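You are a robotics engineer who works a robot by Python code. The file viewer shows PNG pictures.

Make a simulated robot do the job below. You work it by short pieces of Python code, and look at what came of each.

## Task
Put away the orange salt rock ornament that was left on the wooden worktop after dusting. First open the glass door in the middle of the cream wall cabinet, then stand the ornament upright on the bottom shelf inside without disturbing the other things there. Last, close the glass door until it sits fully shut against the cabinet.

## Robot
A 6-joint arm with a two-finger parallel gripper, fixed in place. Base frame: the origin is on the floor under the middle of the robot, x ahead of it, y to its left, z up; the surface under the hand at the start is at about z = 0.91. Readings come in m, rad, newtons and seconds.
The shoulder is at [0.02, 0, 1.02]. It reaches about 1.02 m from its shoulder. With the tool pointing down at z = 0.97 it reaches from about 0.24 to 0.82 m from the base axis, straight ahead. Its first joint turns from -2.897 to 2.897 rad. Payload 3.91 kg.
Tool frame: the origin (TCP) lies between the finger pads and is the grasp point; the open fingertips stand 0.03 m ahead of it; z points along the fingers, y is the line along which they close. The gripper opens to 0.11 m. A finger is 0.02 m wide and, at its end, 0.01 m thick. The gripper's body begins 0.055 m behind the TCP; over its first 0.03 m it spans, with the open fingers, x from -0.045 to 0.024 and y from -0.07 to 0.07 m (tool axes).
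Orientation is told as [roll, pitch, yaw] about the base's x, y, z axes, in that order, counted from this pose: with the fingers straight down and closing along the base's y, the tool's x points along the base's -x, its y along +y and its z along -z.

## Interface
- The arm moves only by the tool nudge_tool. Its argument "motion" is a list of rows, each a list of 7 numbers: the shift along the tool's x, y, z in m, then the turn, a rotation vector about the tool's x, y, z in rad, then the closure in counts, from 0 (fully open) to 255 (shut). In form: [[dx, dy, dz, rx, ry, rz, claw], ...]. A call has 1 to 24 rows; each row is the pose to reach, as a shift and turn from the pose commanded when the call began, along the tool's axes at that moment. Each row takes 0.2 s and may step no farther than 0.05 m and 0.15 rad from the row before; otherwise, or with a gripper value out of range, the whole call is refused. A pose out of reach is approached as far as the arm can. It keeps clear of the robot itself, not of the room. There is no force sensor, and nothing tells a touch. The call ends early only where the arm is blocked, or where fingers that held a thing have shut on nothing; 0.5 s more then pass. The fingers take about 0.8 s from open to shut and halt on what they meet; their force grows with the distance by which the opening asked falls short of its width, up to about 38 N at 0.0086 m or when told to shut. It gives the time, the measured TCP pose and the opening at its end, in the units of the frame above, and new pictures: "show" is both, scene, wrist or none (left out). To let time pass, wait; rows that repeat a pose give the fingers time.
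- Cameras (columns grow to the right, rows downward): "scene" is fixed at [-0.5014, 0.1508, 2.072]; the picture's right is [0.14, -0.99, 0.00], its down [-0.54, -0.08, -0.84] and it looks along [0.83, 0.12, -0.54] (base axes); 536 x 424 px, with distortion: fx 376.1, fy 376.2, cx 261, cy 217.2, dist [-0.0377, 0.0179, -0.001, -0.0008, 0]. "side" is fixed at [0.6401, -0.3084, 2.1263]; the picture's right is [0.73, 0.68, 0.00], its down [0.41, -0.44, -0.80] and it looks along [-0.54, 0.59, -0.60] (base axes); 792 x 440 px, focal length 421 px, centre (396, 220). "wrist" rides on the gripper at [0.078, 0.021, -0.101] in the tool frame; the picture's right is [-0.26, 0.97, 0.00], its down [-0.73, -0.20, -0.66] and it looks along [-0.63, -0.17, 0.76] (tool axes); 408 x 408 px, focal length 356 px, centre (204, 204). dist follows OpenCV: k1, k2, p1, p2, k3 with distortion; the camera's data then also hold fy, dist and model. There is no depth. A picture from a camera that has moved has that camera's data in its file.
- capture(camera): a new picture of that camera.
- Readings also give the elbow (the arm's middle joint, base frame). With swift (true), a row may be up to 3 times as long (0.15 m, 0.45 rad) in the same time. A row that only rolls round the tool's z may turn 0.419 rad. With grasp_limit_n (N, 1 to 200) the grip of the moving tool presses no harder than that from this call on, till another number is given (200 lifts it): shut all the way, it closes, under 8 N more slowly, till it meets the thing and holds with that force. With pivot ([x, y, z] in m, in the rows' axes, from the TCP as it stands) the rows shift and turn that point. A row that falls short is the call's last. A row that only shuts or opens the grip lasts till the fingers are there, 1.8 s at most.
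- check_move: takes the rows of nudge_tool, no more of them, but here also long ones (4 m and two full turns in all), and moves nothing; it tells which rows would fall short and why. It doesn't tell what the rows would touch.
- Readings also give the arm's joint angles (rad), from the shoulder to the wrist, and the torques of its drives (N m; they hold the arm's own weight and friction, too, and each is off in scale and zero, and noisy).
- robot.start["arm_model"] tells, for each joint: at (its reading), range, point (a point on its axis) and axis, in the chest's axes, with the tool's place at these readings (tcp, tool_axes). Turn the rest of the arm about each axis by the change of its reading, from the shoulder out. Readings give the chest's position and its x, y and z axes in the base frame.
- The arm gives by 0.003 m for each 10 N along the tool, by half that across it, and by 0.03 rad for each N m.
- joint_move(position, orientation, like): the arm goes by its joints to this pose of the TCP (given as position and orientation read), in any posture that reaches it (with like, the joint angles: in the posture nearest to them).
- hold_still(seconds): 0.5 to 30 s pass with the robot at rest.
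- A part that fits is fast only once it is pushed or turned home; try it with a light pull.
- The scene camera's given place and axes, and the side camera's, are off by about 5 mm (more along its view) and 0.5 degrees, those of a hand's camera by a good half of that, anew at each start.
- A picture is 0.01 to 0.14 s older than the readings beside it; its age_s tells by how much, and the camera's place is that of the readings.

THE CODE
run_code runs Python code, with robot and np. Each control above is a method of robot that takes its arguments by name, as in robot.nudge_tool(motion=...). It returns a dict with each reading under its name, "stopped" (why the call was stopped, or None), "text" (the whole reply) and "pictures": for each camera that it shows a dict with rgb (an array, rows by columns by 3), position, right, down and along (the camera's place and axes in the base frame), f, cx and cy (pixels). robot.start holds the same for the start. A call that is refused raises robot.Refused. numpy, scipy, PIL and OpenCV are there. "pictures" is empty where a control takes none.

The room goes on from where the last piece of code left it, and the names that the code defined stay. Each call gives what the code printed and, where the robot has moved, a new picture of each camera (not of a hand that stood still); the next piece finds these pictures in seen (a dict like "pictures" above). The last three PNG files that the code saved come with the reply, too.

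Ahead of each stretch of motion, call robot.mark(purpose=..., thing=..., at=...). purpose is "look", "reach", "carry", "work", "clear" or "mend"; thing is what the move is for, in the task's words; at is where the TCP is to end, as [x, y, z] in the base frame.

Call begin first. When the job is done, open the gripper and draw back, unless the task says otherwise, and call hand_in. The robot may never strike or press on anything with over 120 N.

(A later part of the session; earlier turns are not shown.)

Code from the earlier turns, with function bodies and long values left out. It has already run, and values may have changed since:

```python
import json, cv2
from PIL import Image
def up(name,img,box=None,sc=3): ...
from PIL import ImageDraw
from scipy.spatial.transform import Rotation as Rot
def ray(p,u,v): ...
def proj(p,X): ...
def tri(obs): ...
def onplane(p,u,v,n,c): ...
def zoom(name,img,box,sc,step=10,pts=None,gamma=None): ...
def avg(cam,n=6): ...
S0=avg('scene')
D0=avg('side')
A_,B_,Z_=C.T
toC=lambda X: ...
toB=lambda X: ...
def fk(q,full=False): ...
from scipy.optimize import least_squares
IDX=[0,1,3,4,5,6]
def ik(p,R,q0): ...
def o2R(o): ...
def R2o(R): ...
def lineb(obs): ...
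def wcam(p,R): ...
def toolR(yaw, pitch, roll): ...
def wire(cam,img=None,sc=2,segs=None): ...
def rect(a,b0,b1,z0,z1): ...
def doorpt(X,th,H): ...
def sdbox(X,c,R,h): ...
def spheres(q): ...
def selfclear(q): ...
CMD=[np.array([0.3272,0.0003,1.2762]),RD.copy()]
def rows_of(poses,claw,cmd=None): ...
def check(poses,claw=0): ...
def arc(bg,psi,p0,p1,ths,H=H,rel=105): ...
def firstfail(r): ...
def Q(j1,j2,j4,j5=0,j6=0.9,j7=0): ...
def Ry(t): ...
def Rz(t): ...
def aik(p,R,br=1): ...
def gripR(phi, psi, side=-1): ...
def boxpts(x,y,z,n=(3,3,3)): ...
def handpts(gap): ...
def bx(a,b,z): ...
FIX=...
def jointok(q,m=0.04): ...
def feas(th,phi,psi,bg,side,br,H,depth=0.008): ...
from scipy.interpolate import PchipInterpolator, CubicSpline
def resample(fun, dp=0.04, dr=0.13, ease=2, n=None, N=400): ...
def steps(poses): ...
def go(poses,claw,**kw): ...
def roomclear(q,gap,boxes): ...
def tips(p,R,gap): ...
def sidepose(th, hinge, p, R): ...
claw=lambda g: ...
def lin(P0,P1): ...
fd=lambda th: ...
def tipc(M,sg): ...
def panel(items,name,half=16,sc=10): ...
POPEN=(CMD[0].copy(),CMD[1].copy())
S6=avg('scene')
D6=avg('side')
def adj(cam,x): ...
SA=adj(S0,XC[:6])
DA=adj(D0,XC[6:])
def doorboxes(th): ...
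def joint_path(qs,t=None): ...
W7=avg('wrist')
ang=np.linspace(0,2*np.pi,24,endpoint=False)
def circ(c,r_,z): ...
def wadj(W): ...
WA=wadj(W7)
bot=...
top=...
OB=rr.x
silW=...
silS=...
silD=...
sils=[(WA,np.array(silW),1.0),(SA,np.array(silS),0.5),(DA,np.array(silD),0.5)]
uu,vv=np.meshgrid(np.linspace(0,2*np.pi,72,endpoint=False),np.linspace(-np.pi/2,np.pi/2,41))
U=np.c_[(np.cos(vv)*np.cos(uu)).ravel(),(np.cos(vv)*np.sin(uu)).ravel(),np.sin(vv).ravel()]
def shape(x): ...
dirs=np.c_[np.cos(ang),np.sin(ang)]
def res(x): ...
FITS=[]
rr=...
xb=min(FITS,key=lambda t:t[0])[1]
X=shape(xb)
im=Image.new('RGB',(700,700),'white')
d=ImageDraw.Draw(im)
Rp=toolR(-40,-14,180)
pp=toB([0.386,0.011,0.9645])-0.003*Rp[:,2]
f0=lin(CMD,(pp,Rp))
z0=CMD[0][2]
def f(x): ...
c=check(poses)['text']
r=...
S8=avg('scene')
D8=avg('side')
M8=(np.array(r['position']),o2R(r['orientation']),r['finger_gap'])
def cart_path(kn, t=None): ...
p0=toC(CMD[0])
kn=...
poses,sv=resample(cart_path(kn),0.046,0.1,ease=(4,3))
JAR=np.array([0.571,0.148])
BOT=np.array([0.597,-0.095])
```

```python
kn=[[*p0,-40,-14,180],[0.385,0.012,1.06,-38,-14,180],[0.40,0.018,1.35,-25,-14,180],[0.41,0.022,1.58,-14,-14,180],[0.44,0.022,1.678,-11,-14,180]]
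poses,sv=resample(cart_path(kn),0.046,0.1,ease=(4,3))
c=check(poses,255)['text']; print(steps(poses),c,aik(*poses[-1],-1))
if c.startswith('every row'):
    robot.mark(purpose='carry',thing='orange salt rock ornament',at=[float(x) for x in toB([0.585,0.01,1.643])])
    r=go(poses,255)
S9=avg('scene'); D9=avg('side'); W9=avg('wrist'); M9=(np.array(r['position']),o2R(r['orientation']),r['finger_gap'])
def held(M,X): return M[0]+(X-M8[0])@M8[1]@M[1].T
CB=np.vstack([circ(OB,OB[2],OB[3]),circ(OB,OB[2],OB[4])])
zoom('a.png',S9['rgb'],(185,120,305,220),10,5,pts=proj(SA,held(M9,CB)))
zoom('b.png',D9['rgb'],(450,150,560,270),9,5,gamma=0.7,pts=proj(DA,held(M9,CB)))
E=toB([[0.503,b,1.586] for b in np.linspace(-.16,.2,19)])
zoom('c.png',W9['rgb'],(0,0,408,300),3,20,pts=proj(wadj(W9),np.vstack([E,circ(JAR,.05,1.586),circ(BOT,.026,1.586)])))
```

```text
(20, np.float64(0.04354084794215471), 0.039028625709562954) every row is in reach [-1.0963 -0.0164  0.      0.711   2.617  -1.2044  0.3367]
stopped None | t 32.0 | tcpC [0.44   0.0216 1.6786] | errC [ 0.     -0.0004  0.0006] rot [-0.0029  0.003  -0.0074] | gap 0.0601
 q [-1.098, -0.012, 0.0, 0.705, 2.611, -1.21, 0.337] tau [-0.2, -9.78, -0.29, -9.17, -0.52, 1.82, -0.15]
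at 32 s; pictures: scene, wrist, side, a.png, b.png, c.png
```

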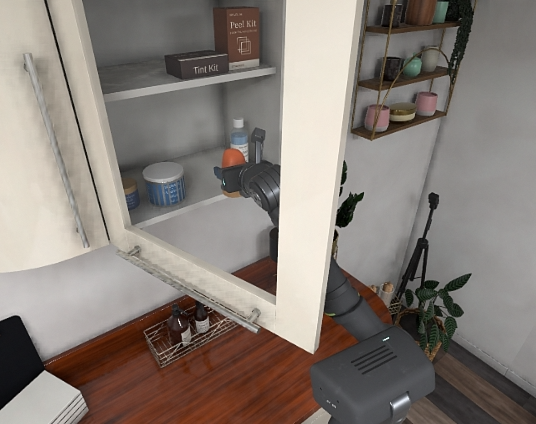

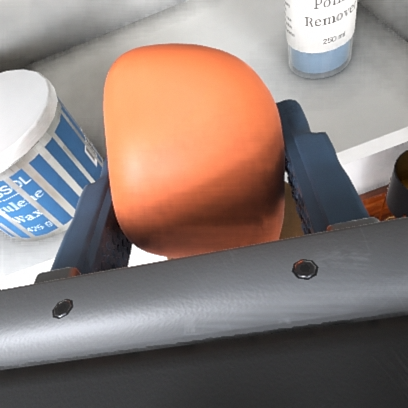

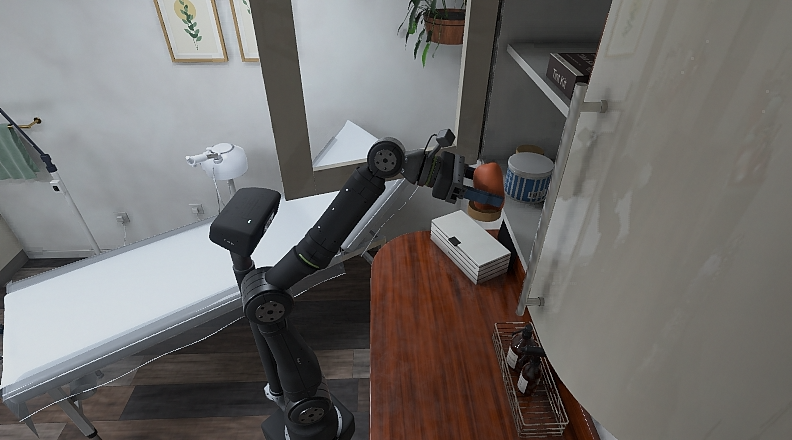

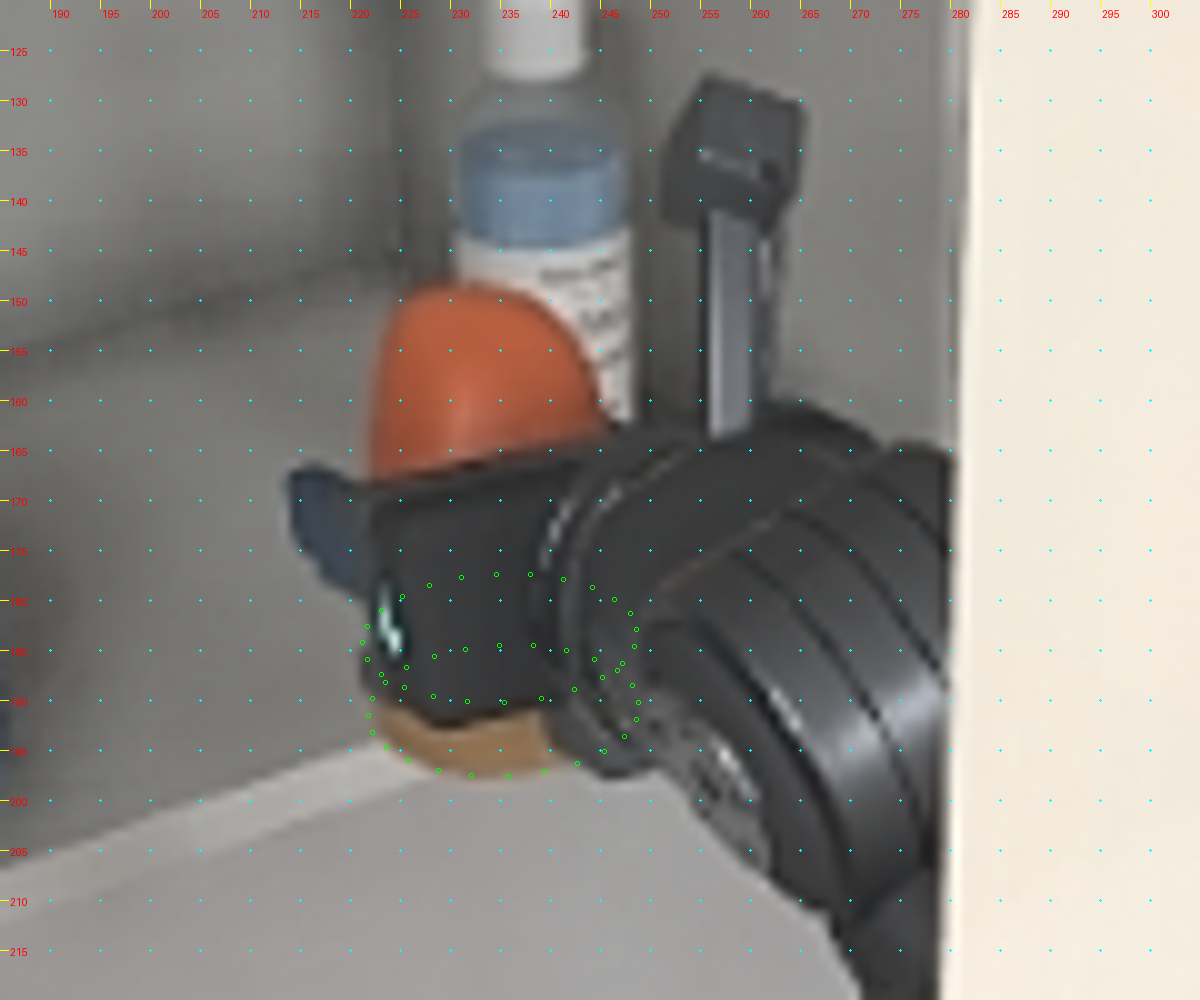

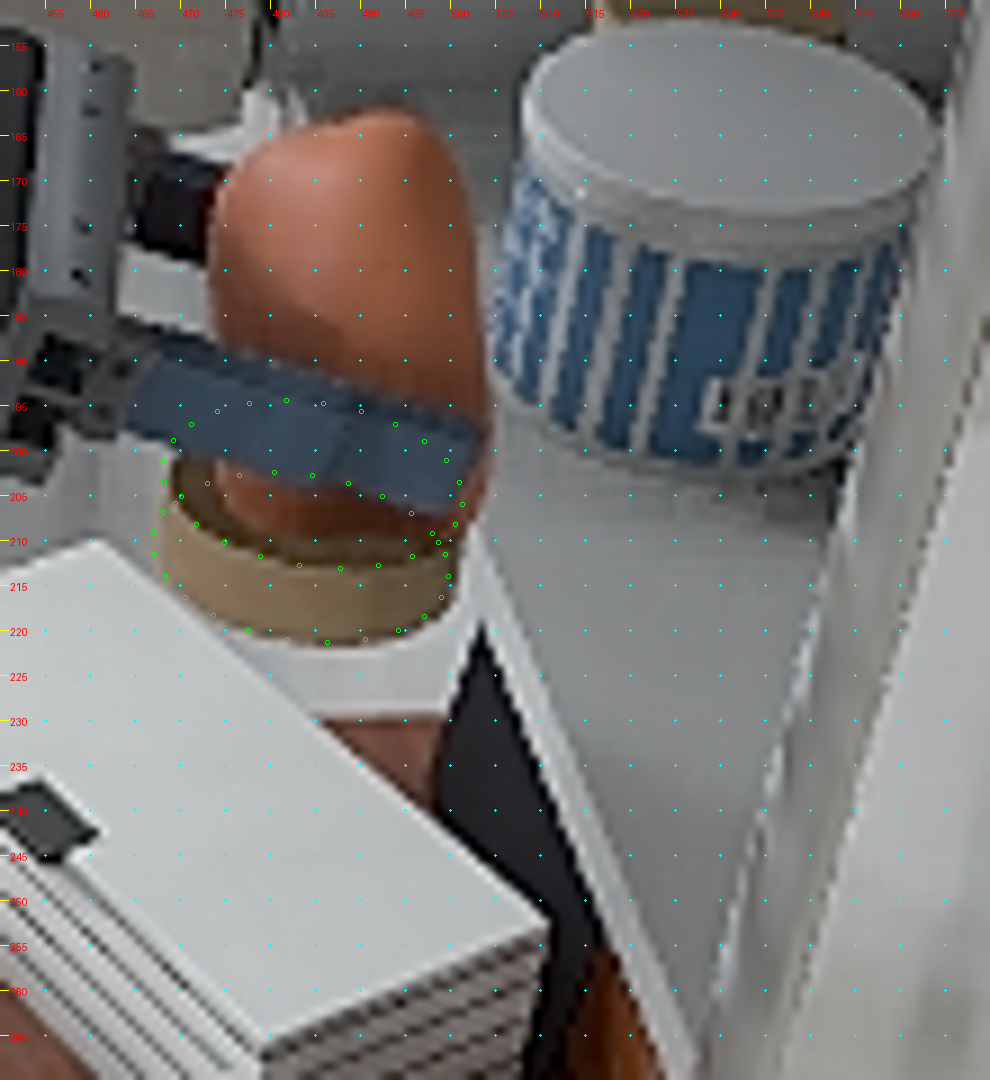

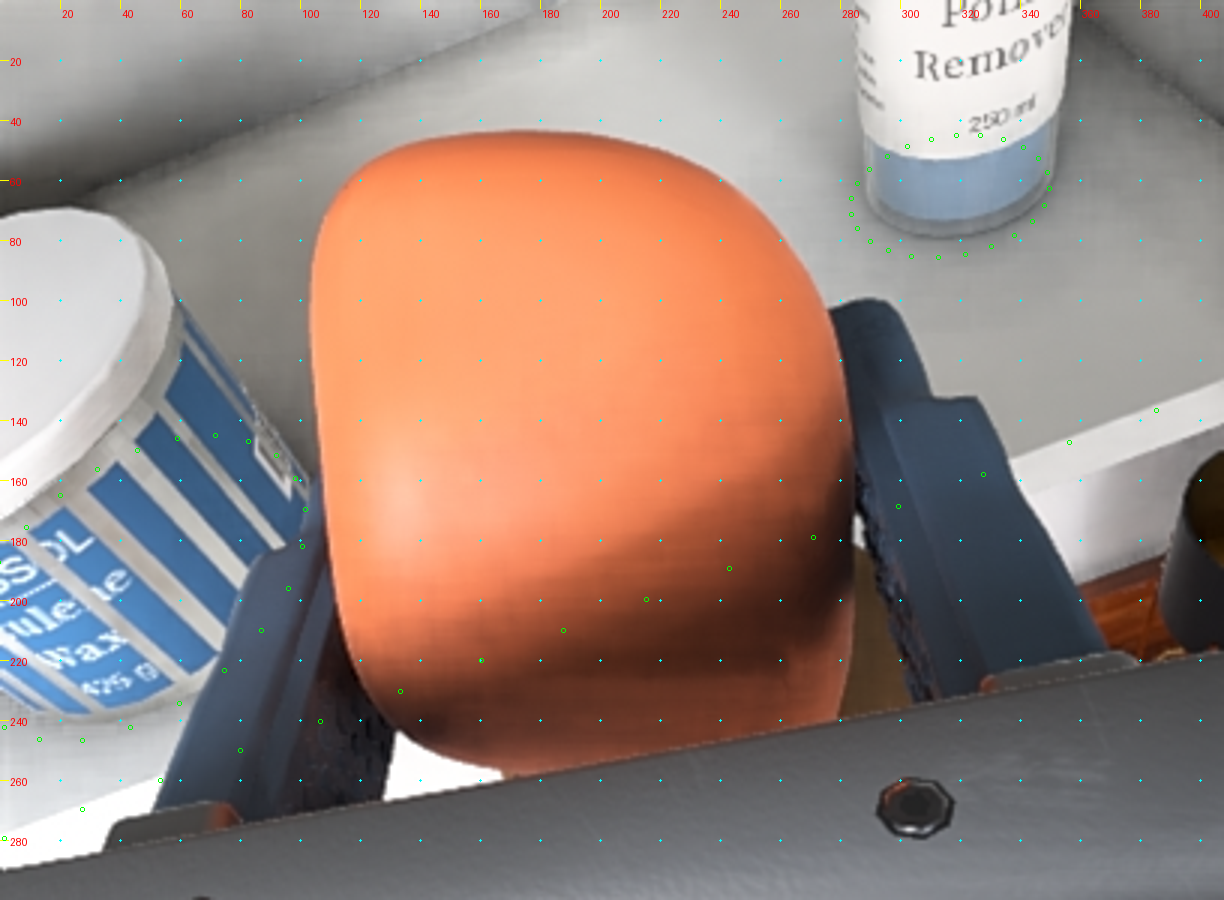

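```python
p0=toC(CMD[0]); BOT=np.array([0.603,-0.099])
kn=[[*p0,-11,-14,180],[0.52,0.010,1.672,-10.5,-14.5,180],[0.572,0.004,1.663,-10,-15,180],[0.583,0.003,1.651,-10,-15,180]]
poses,sv=resample(cart_path(kn),0.026,0.1,ease=(2,3))
Rl=toolR(-10,-15,180)
poses+=[(toB([0.583,0.003,z]),Rl) for z in (1.647,1.644)]
def cylclear(p,R,gap):
    X=toC(p+np.vstack(handpts(gap))@R.T); return [round(float((np.linalg.norm(X[X[:,2]<zt][:,:2]-c,axis=1)-r_).min()),3) for c,r_,zt in ((JAR,.051,1.675),(BOT,.026,1.76))]
for p,R in poses: print(toC(p),np.round(aik(p,R,-1)[IDX],2),cylclear(p,R,.08),np.round(roomclear(aik(p,R,-1),.08,FIX),3))
c=check(poses,255)['text']; print(steps(poses),c)
if c.startswith('every row') and min(min(cylclear(p,R,.08)) for p,R in poses)>0.012:
    robot.mark(purpose='carry',thing='orange salt rock ornament',at=[float(x) for x in poses[-1][0]])
    r=go(poses,255)
S10=avg('scene'); D10=avg('side'); W10=avg('wrist'); M10=(np.array(r['position']),o2R(r['orientation']),r['finger_gap'])
zoom('a.png',S10['rgb'],(160,120,280,220),10,5,pts=proj(SA,held(M10,CB)))
zoom('b.png',D10['rgb'],(490,150,600,270),9,5,gamma=0.7,pts=proj(DA,held(M10,CB)))
Image.fromarray(np.hstack([W9['rgb'],W10['rgb'],((W9['rgb'].astype(int)+W10['rgb'])//2).astype(np.uint8)])).save('c.png')
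```

```text
[0.4476 0.0207 1.6778] [-1.08 -0.    0.7   2.63 -1.2   0.33] [0.07, 0.123] [0.071 0.166]
[0.4629 0.0182 1.6771] [-1.05  0.03  0.67  2.66 -1.19  0.31] [0.061, 0.108] [0.068 0.153]
[0.4858 0.0147 1.6754] [-1.02  0.08  0.63  2.7  -1.17  0.29] [0.051, 0.086] [0.066 0.134]
[0.5087 0.0115 1.6732] [-0.99  0.12  0.59  2.73 -1.16  0.27] [0.045, 0.065] [0.064 0.116]
[0.5316 0.0085 1.6708] [-0.96  0.18  0.53  2.76 -1.16  0.25] [0.039, 0.046] [0.053 0.099]
[0.5544 0.0059 1.6677] [-0.94  0.23  0.48  2.79 -1.16  0.23] [0.033, 0.031] [0.046 0.083]
[0.5712 0.0041 1.6633] [-0.93  0.27  0.44  2.8  -1.16  0.23] [0.027, 0.023] [0.042 0.071]
[0.5797 0.0033 1.6558] [-0.92  0.27  0.47  2.81 -1.13  0.23] [0.023, 0.022] [0.034 0.06 ]
[0.583 0.003 1.651] [-0.92  0.27  0.49  2.81 -1.11  0.24] [0.021, 0.021] [0.03  0.054]
[0.583 0.003 1.647] [-0.92  0.26  0.51  2.8  -1.1   0.24] [0.021, 0.021] [0.026 0.051]
[0.583 0.003 1.644] [-0.92  0.25  0.53  2.8  -1.09  0.25] [0.021, 0.021] [0.023 0.048]
(11, np.float64(0.023220875681983104), 0.006618667913402836) every row is in reach
stopped None | t 34.5 | tcpC [0.5839 0.0021 1.6442] | errC [ 0.0009 -0.0009  0.0002] rot [ 0.0036 -0.0017 -0.0028] | gap 0.0601
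 q [-0.922, 0.248, 0.0, 0.536, 2.8, -1.086, 0.251] tau [0.35, -17.04, -0.45, -9.66, -0.18, 1.64, -0.24]
at 35 s; pictures: scene, wrist, side, a.png, b.png, c.png
```

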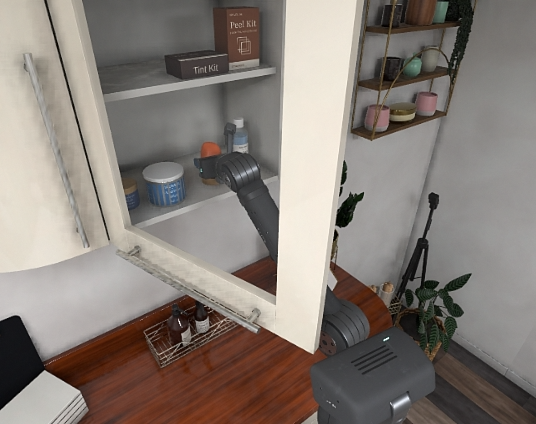

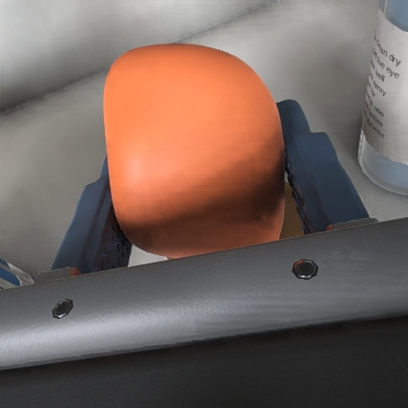

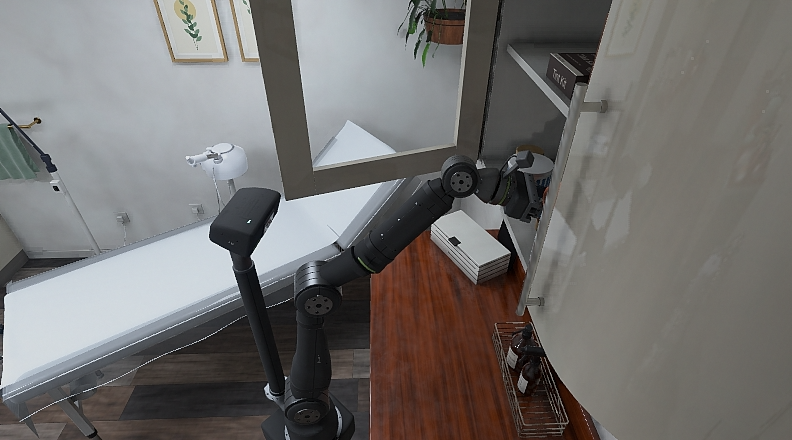

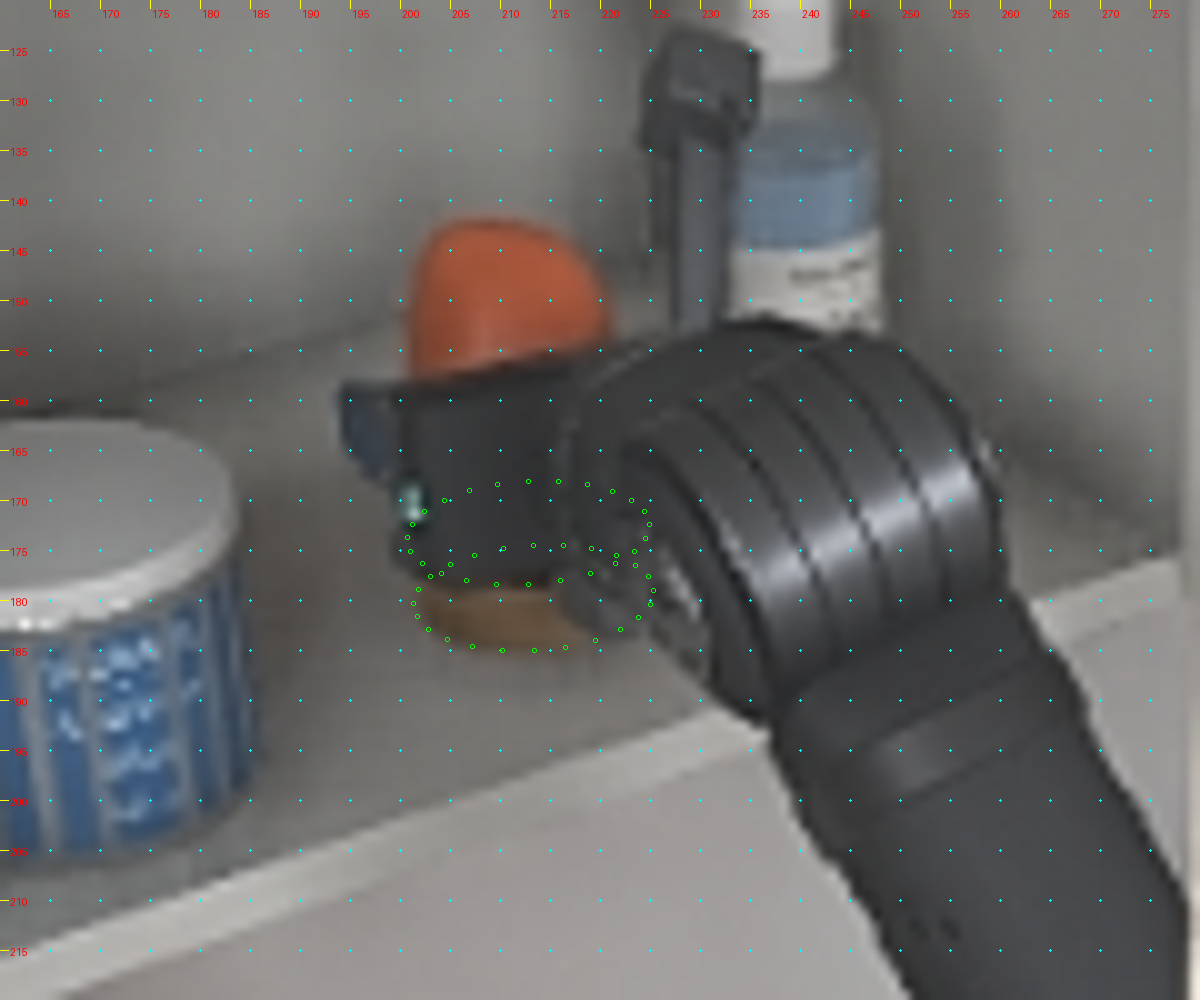

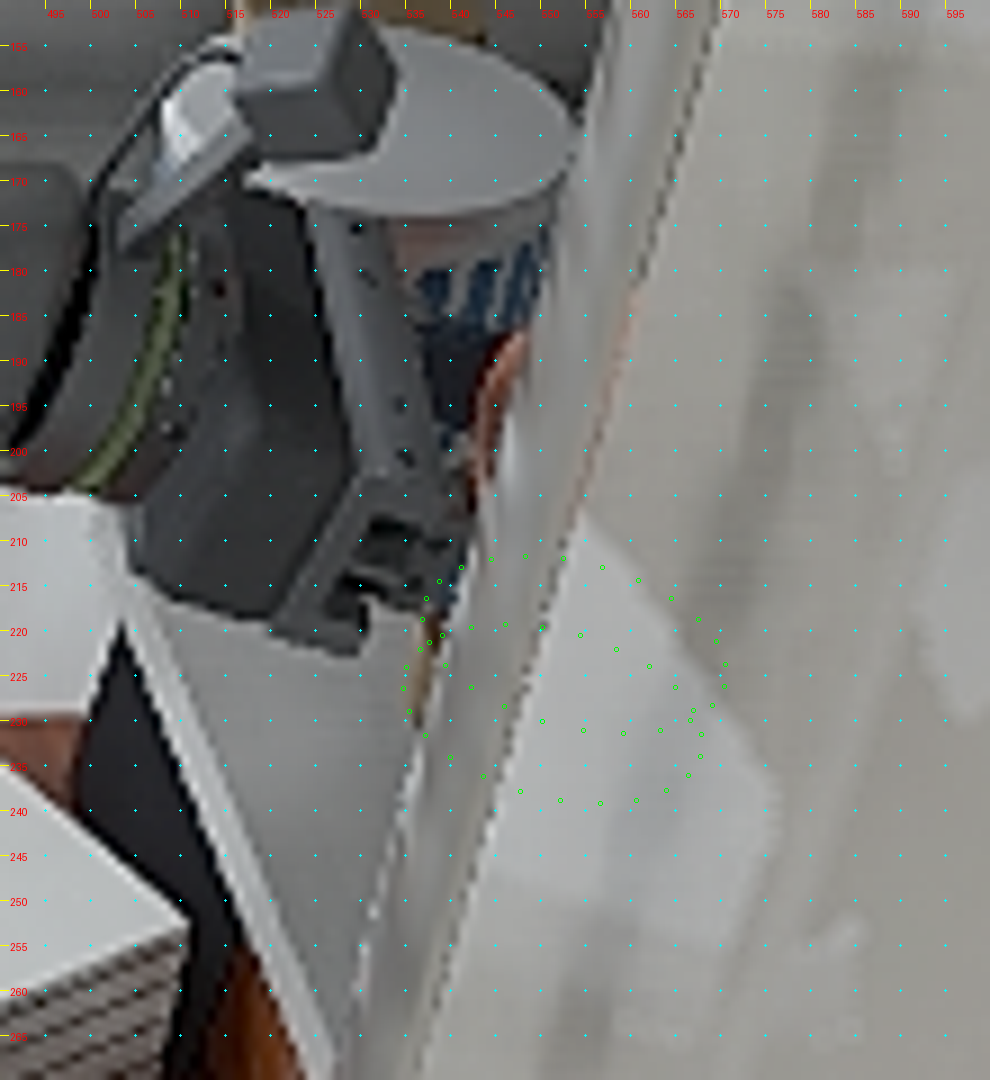

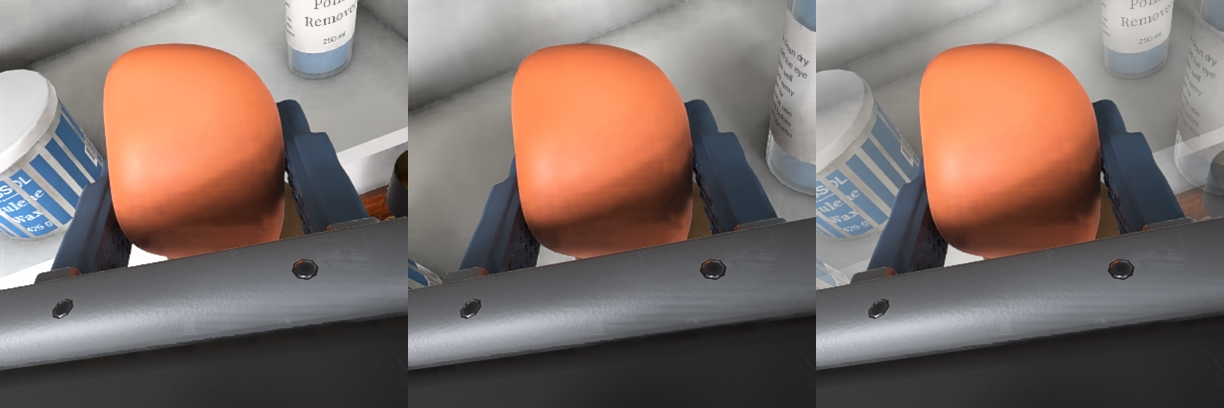

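```python
zoom('a.png',W9['rgb'],(275,30,365,95),10,5)
zoom('b.png',W10['rgb'],(345,130,408,210),10,5)
o9=[(291,68),(297,74.5),(306,78.3),(316,79),(328,77),(339,72),(347,65)]
o10=[(362,170),(368,179),(378,187),(391,192),(405,194.5)]
def res(x): return [ (np.linalg.norm(toC(onplane(cam,u,v,Z_,x[3]))[:2]-x[:2])-x[2])/0.001 for cam,L in ((wadj(W9),o9),(wadj(W10),o10)) for u,v in L]
rr=least_squares(res,[.6,-.1,.025,1.587]); print(rr.x,rr.fun.round(1))
zoom('a.png',W9['rgb'],(275,30,365,95),10,5,pts=o9)
zoom('b.png',W10['rgb'],(345,130,408,210),10,5,pts=o10)
```

```text
[ 0.6026 -0.0996  0.0246  1.5857] [-1.6 -1.  -0.   0.2  0.2 -0.   0.   0.9  1.1  0.9  0.1 -0.8]
at 35 s; pictures: a.png, b.png
```

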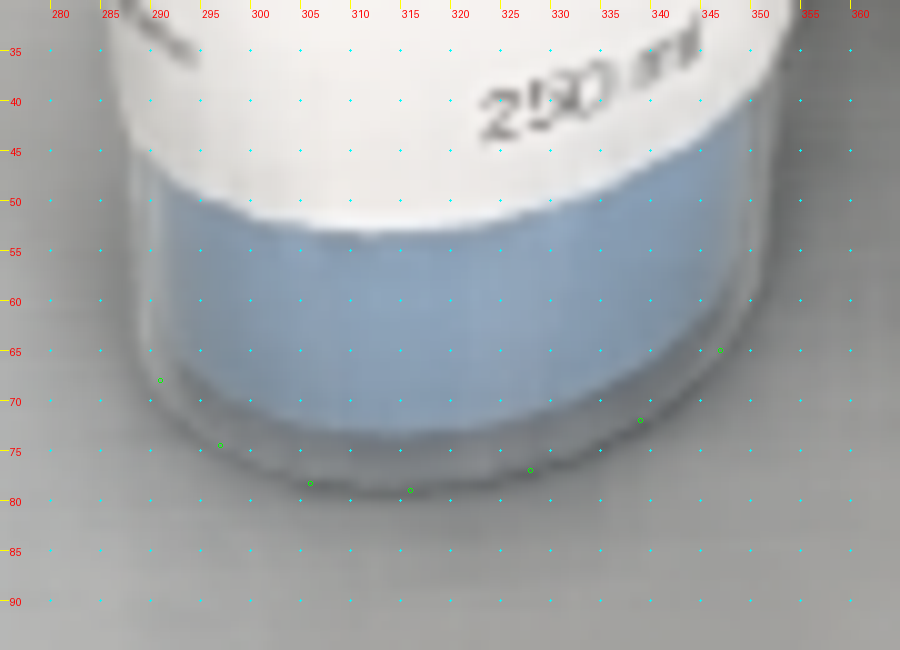

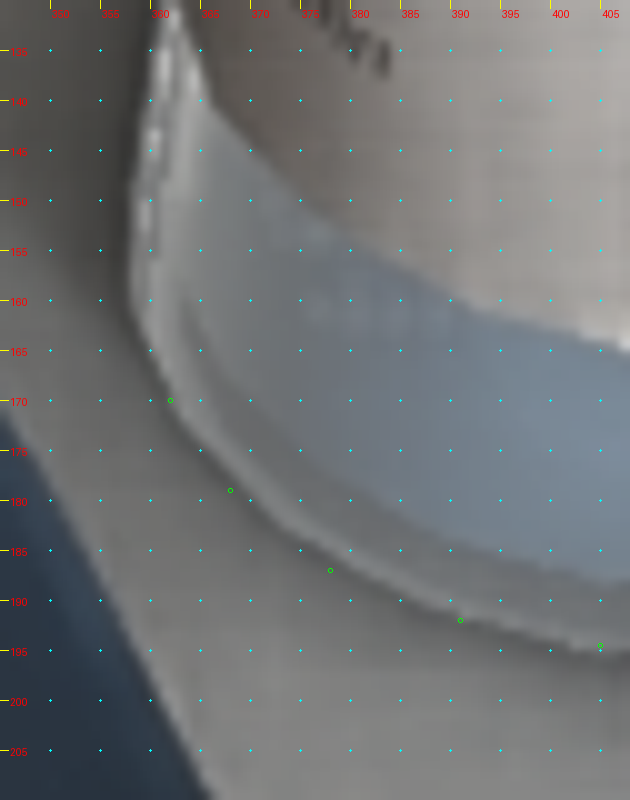

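```python
robot.mark(purpose='carry',thing='orange salt rock ornament',at=[float(x) for x in toB([0.583,0.003,1.641])])
r=go([(toB([0.583,0.003,z]),Rl) for z in (1.6422,1.641)],255)
```

```text
stopped None | t 35.2 | tcpC [0.581  0.003  1.6442] | errC [-0.002  -0.      0.0032] rot [ 0.0109 -0.0135 -0.005 ] | gap 0.0601
 q [-0.922, 0.237, 0.0, 0.555, 2.794, -1.068, 0.265] tau [-0.32, -12.16, -0.3, -5.4, 0.1, -0.26, -0.57]
at 35 s; pictures: scene, wrist, side
```

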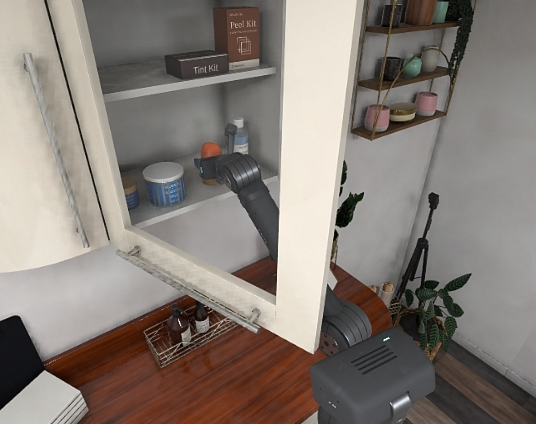

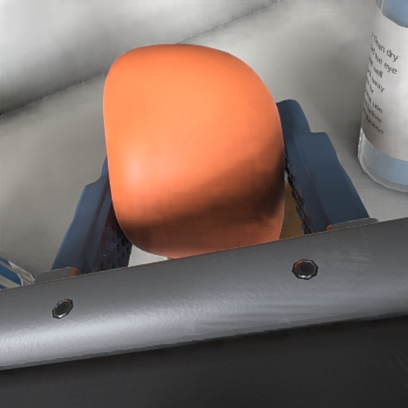

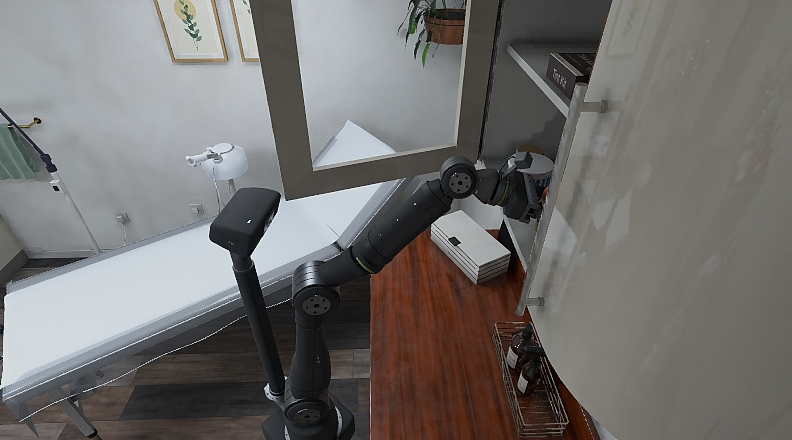

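```python
hd=np.array([np.cos(np.radians(-10)),np.sin(np.radians(-10)),0]); p0=np.array([0.583,0.003,1.6432])
kn=[[*p0,-10,-15,180],[*(p0-0.07*hd+[0,0,0.004]),-10,-15,180],[*(p0-0.15*hd+[0,-0.004,0.002]),-10,-13,180]]
poses,sv=resample(cart_path(kn),0.034,0.1,ease=(2,1))
poses=[(CMD[0].copy(),CMD[1].copy())]+poses
c=check(poses,claw(0.082))['text']; print(steps(poses),c,[cylclear(p,R,.082) for p,R in poses])
if c.startswith('every row'):
    robot.mark(purpose='clear',thing='orange salt rock ornament',at=[float(x) for x in poses[-1][0]])
    r=go(poses,claw(0.082))
S11=avg('scene'); D11=avg('side'); W11=avg('wrist')
zoom('a.png',S11['rgb'],(110,100,300,240),7,10)
zoom('b.png',W11['rgb'],(0,0,408,300),3,20)
```

```text
(7, np.float64(0.03324403897266776), 0.01771274792129359) every row is in reach [[0.021, 0.02], [0.024, 0.023], [0.03, 0.035], [0.036, 0.06], [0.045, 0.089], [0.062, 0.119], [0.073, 0.135]]
stopped None | t 37.5 | tcpC [0.4352 0.0252 1.6449] | errC [-0.0001  0.0002 -0.0003] rot [ 0.0035  0.0013 -0.0026] | gap 0.0824
 q [-1.107, -0.099, 0.0, 0.901, 2.595, -1.096, 0.396] tau [-0.2, -6.0, -0.34, -7.61, -0.22, 0.98, -0.17]
at 38 s; pictures: scene, wrist, side, a.png, b.png
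```

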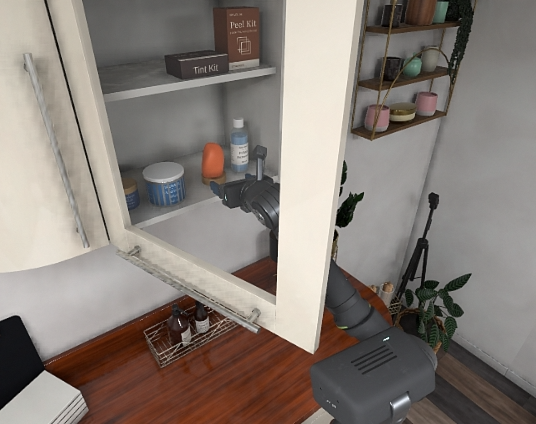

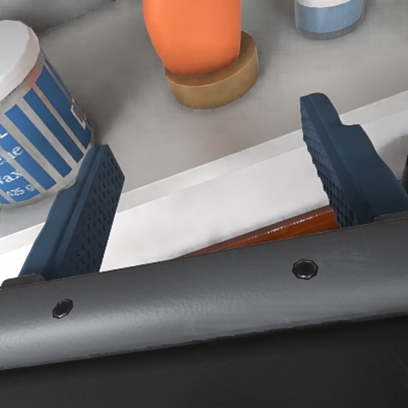

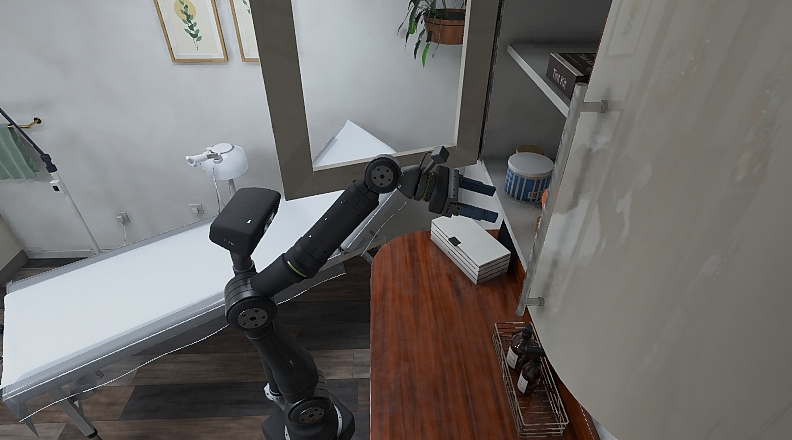

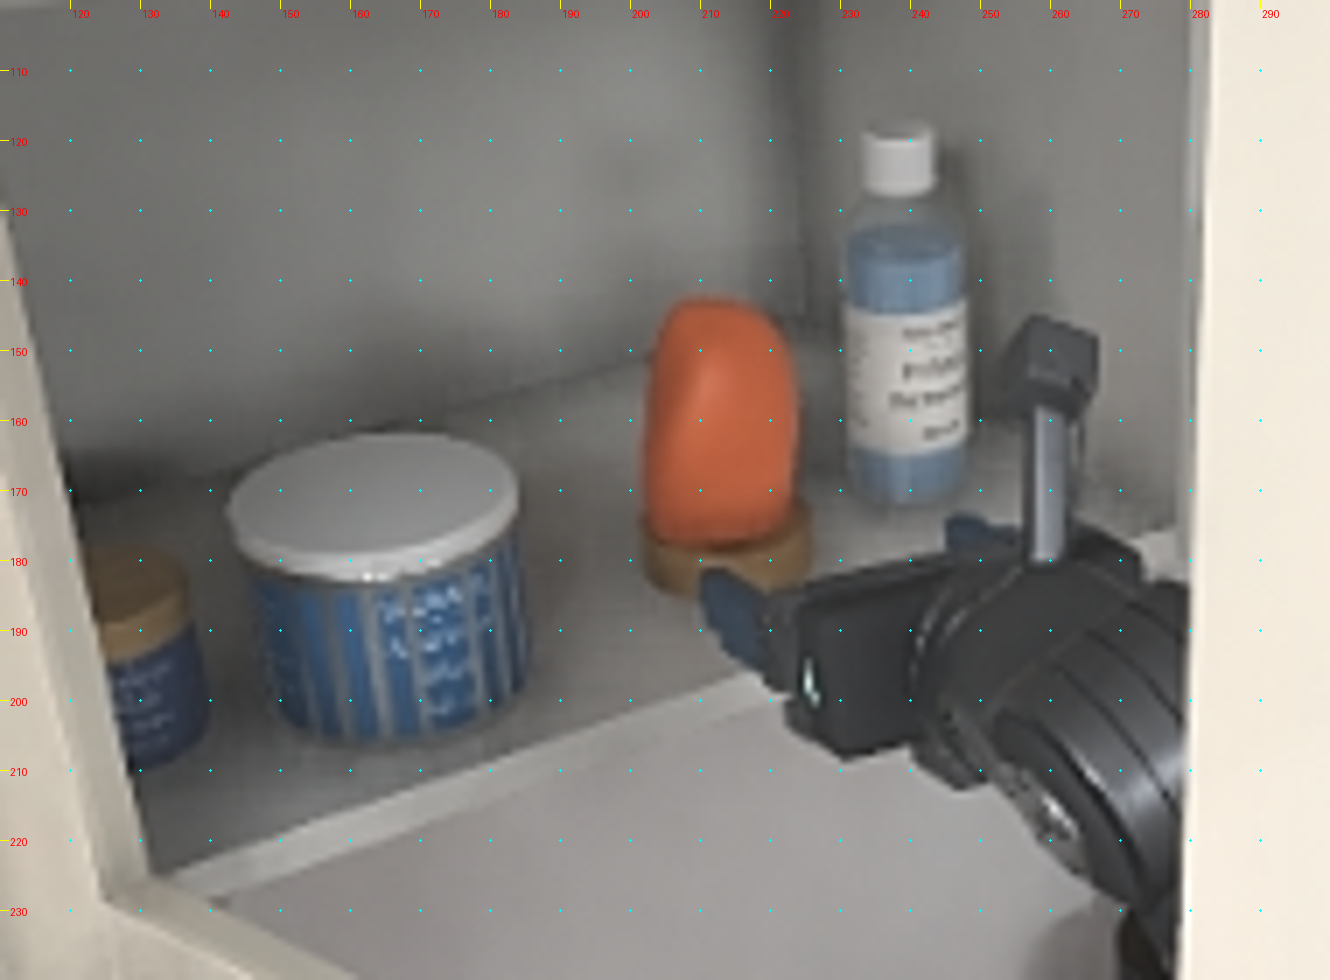

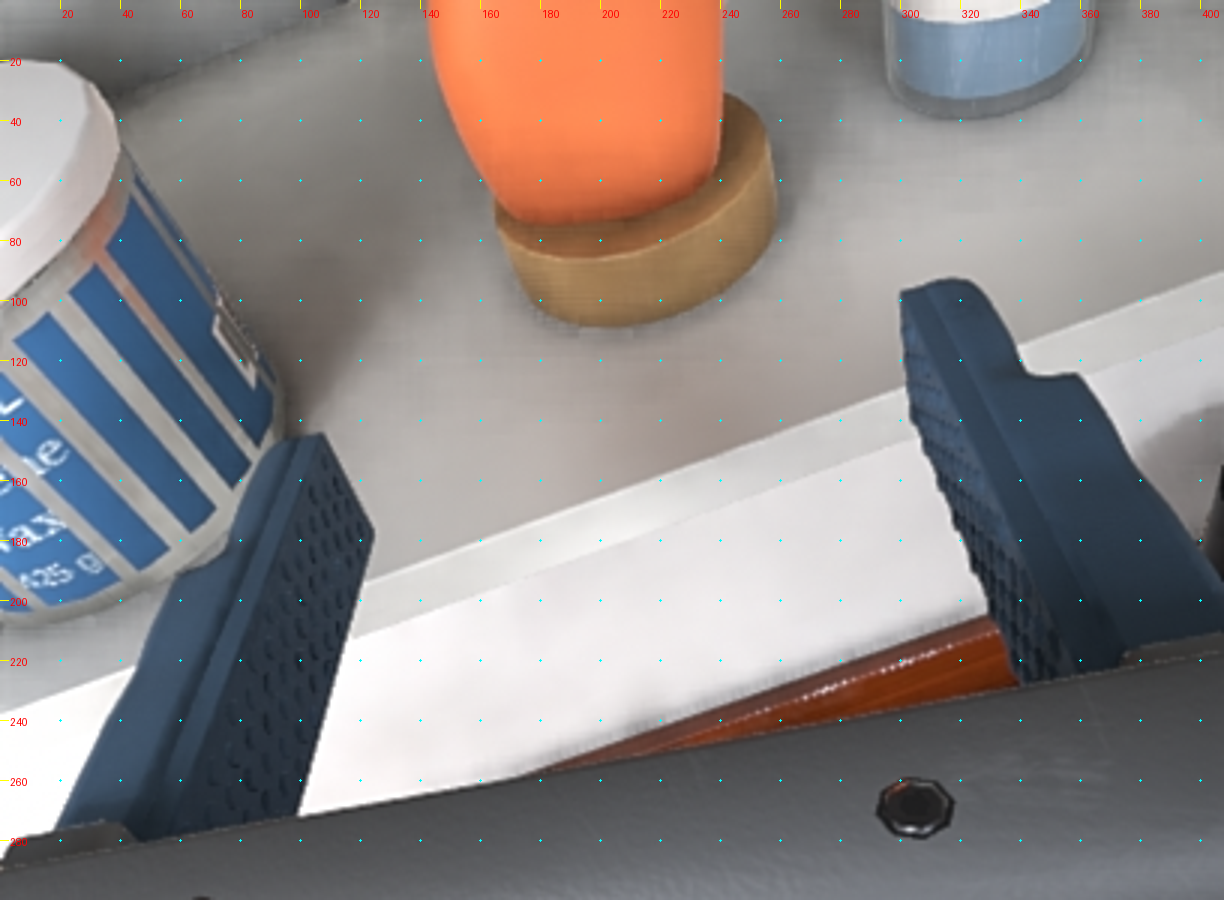

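```python
def shift(a,b,box):
    x0,y0,x1,y1=box; g=lambda im: cv2.cvtColor(im['rgb'],cv2.COLOR_RGB2GRAY).astype(np.float32)[y0:y1,x0:x1]
    w=np.eye(2,3,dtype=np.float32); cc,w=cv2.findTransformECC(g(a),g(b),w,cv2.MOTION_TRANSLATION,(3,100,1e-6),None,1); return np.round(w[:,2],2),round(cc,3)
print('door',shift(D6,D11,(282,160,325,205)),'tub',shift(S6,S11,(140,158,188,208)),'bottle',shift(S6,S11,(228,115,250,168)))
qa=aik(*CMD,-1); pu=POPEN[0]-0.07*POPEN[1][:,2]; qb=aik(pu,POPEN[1],-1); qc=aik(*POPEN,-1)
BOX=FIX+doorboxes(70.3)
from scipy.optimize import minimize
dq=(qc-qb)
def bez(x):
    c1=qa+(qb-qa)/4; c2=(qa+qb)/2; c1=c1.copy(); c2=c2.copy(); c1[IDX]+=x[:6]; c2[IDX]+=x[6:12]; c3=qb-dq*0.5
    Pn=np.array([qa,c1,c2,c3,qb]); co=[1,4,6,4,1]
    return lambda t: sum(co[i]*t**i*(1-t)**(4-i)*Pn[i] for i in range(5))
ts=np.linspace(0,1,26)
def cost(x):
    f=bez(x); qs=[f(t) for t in ts]; PR=[fk(q) for q in qs]
    J=sum(np.sum((b[0]-a[0])**2)/0.01+Rot.from_matrix(a[1].T@b[1]).magnitude()**2/0.3 for a,b in zip(PR[:-1],PR[1:]))+np.sum(np.diff(qs,axis=0)**2)*0.7
    for t,q in zip(ts,qs):
        need=np.interp(t,[0,0.8,1],[0.05,0.05,0.02]); J+=800*max(0,need-min(roomclear(q,np.interp(t,[0.1,0.6],[.082,.028]),BOX)))**2
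        J+=30*max(0,-1.95-q[5])**2+30*max(0,-0.5-q[1])**2+30*max(0,q[4]-2.75)**2
    return J
o=minimize(cost,np.r_[.2,-.2,.3,0,0,0,.2,-.2,.4,0,0,0],method='L-BFGS-B',options={'maxiter':30}); print(o.fun,o.x)
fb=bez(o.x); poses,sv=resample(lambda t:fk(fb(t)),0.04,0.14,ease=2); poses[-1]=(pu,POPEN[1]); print(steps(poses))
for t,(p,R) in zip(sv,poses): print(toC(p),np.round(fb(t)[IDX],2),np.round(roomclear(fb(t),np.interp(t,[0.1,0.6],[.082,.028]),BOX),3))
print(check(poses)['text'])
```

```text
door (array([ 0.03, -0.03], dtype=float32), 0.999) tub (array([-0.14,  0.05], dtype=float32), 0.972) bottle (array([ 0.13, -0.05], dtype=float32), 0.981)
2.709178855877451 [-0.2257 -0.3306  0.3289 -0.7515  0.5559  0.5361  0.0926 -0.1782  1.002  -0.6237 -0.6889  1.7198]
(23, np.float64(0.029244381402640504), 0.13675424014274723)
[0.4311 0.0227 1.6455] [-1.12 -0.12  0.93  2.53 -1.08  0.4 ] [0.048 0.102]
[0.423  0.0185 1.6439] [-1.16 -0.14  0.99  2.41 -1.05  0.43] [0.05  0.093]
[0.4121 0.0129 1.6351] [-1.22 -0.18  1.08  2.21 -1.04  0.48] [0.05  0.081]
[0.403  0.0086 1.6199] [-1.27 -0.22  1.18  2.03 -1.05  0.53] [0.052 0.069]
[0.395  0.0057 1.6011] [-1.31 -0.24  1.29  1.85 -1.08  0.58] [0.056 0.058]
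[0.3872 0.0045 1.5814] [-1.35 -0.26  1.39  1.68 -1.12  0.63] [0.063 0.049]
[0.3787 0.0054 1.5629] [-1.39 -0.27  1.49  1.53 -1.18  0.66] [0.074 0.048]
[0.3693 0.0087 1.5465] [-1.42 -0.28  1.57  1.39 -1.25  0.69] [0.077 0.059]
[0.3587 0.0147 1.5325] [-1.45 -0.28  1.66  1.27 -1.32  0.69] [0.064 0.077]
[0.3471 0.0235 1.5209] [-1.48 -0.28  1.73  1.15 -1.4   0.69] [0.051 0.1  ]
[0.3344 0.0352 1.5112] [-1.51 -0.28  1.8   1.03 -1.47  0.66] [0.049 0.117]
[0.3206 0.0495 1.5032] [-1.54 -0.27  1.86  0.92 -1.55  0.62] [0.06  0.127]
[0.3057 0.0662 1.4966] [-1.57 -0.26  1.91  0.82 -1.62  0.56] [0.066 0.136]
[0.2898 0.0849 1.491 ] [-1.61 -0.24  1.95  0.72 -1.68  0.48] [0.085 0.144]
[0.2728 0.1052 1.4867] [-1.64 -0.23  1.98  0.62 -1.75  0.38] [0.096 0.152]
[0.2549 0.1268 1.4836] [-1.68 -0.21  2.01  0.52 -1.8   0.26] [0.1   0.158]
[0.2364 0.149  1.4821] [-1.72 -0.19  2.02  0.43 -1.85  0.11] [0.077 0.163]
[0.2175 0.1713 1.4826] [-1.77 -0.17  2.02  0.34 -1.88 -0.05] [0.058 0.165]
[0.1987 0.1933 1.4856] [-1.81 -0.15  2.01  0.26 -1.9  -0.23] [0.049 0.165]
[0.1802 0.2144 1.4914] [-1.85 -0.13  1.99  0.19 -1.91 -0.42] [0.045 0.162]
[0.1622 0.2344 1.5009] [-1.9  -0.11  1.95  0.12 -1.9  -0.61] [0.041 0.155]
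[0.1509 0.247  1.5112] [-1.93 -0.1   1.92  0.08 -1.88 -0.73] [0.031 0.148]
[0.1467 0.252  1.5213] [-1.94 -0.1   1.9   0.06 -1.86 -0.79] [0.023 0.14 ]
every row is in reach
at 38 s; pictures: scene, wrist, side
```

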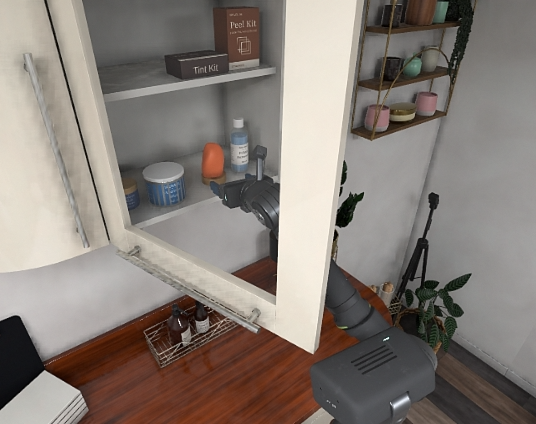

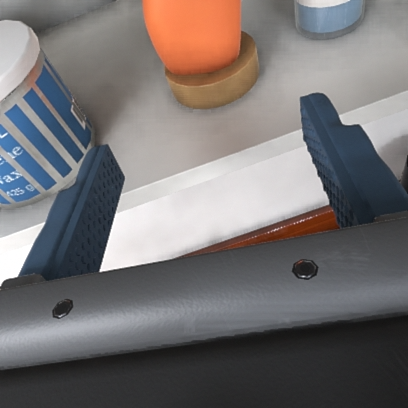

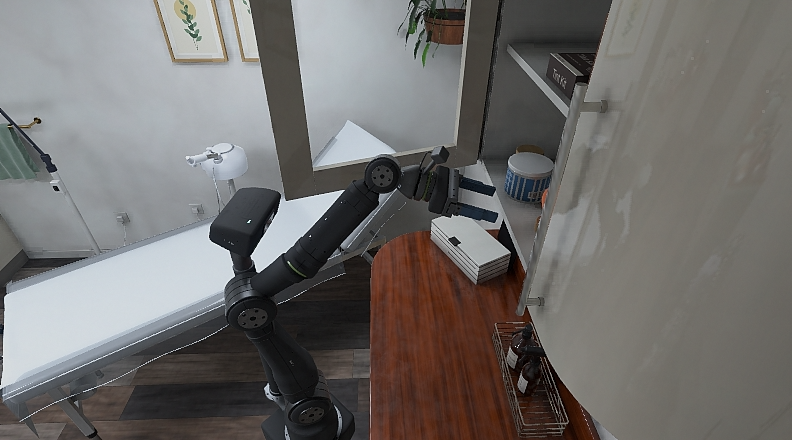

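```python
cl=[claw(g) for g in np.interp(sv,[0.02,0.45],[0.082,0.028])]
robot.mark(purpose='reach',thing='handle of the glass door',at=[float(x) for x in POPEN[0]])
r=go(poses,cl)
ok=(not r['stopped']) and np.linalg.norm(np.array(r['position'])-CMD[0])<0.003
if ok:
    p,R=POPEN
    r=go([(p-d*R[:,2],R) for d in (0.058,0.038,0.018,0.005,0,0)],[claw(0.028)]*5+[255],grasp_limit_n=10)
    ok=(not r['stopped']) and 0.009<r['finger_gap']<0.015
if ok:
    poses,sv=resample(lambda x:fd(70-69.2*x),0.027,0.1,ease=(2,4))
    poses+=[fd(0.1),fd(-0.4)]
    c=check(poses,255)['text']; print(steps(poses),c)
    if c.startswith('every row'):
        robot.mark(purpose='work',thing='glass door',at=[float(x) for x in poses[-1][0]])
        r=go(poses,255)
S12=avg('scene'); D12=avg('side'); W12=avg('wrist')
print('door stile vs start: side',shift(D0,D12,(560,5,620,60)),'scene',shift(S0,S12,(262,140,292,184)))
Image.fromarray(np.hstack([D0['rgb'][0:320,440:640],D12['rgb'][0:320,440:640],np.clip(np.abs(D12['rgb'].astype(int)-D0['rgb'])*3,0,255).astype(np.uint8)[0:320,440:640]])).resize((1500,800),Image.BICUBIC).save('a.png')
```

```text
stopped None | t 42.5 | tcpC [0.147  0.2512 1.5215] | errC [ 0.0003 -0.0007  0.0002] rot [0.0063 0.0012 0.0001] | gap 0.0269
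 q [-1.939, -0.101, 0.0, 1.892, 0.066, -1.861, -0.787] tau [0.52, -6.5, -0.34, -8.15, -0.02, 0.18, -0.14]
stopped None | t 45.4 | tcpC [0.1486 0.2461 1.5896] | errC [-0.0002 -0.0002 -0.0014] rot [-0.0005  0.0052 -0.0049] | gap 0.0127
 q [-1.923, -0.154, 0.0, 1.759, 0.066, -1.665, -0.787] tau [-0.01, -4.98, -0.36, -8.88, 0.03, 0.07, -0.03]
(21, np.float64(0.026294872749658093), 0.07548549014875515) every row is in reach
stopped None | t 50.2 | tcpC [ 0.4469 -0.0178  1.592 ] | errC [-0.0025  0.0025  0.001 ] rot [-0.004  -0.0037  0.0014] | gap 0.0126
 q [-0.77, 0.115, 0.0, 1.515, -0.007, -1.546, 1.593] tau [2.09, -9.39, -0.35, -8.75, 1.34, 1.26, 0.1]
door stile vs start: side (array([0., 0.], dtype=float32), 1.0) scene (array([-0.  ,  0.02], dtype=float32), 0.998)
at 50 s; pictures: scene, wrist, side, a.png
```

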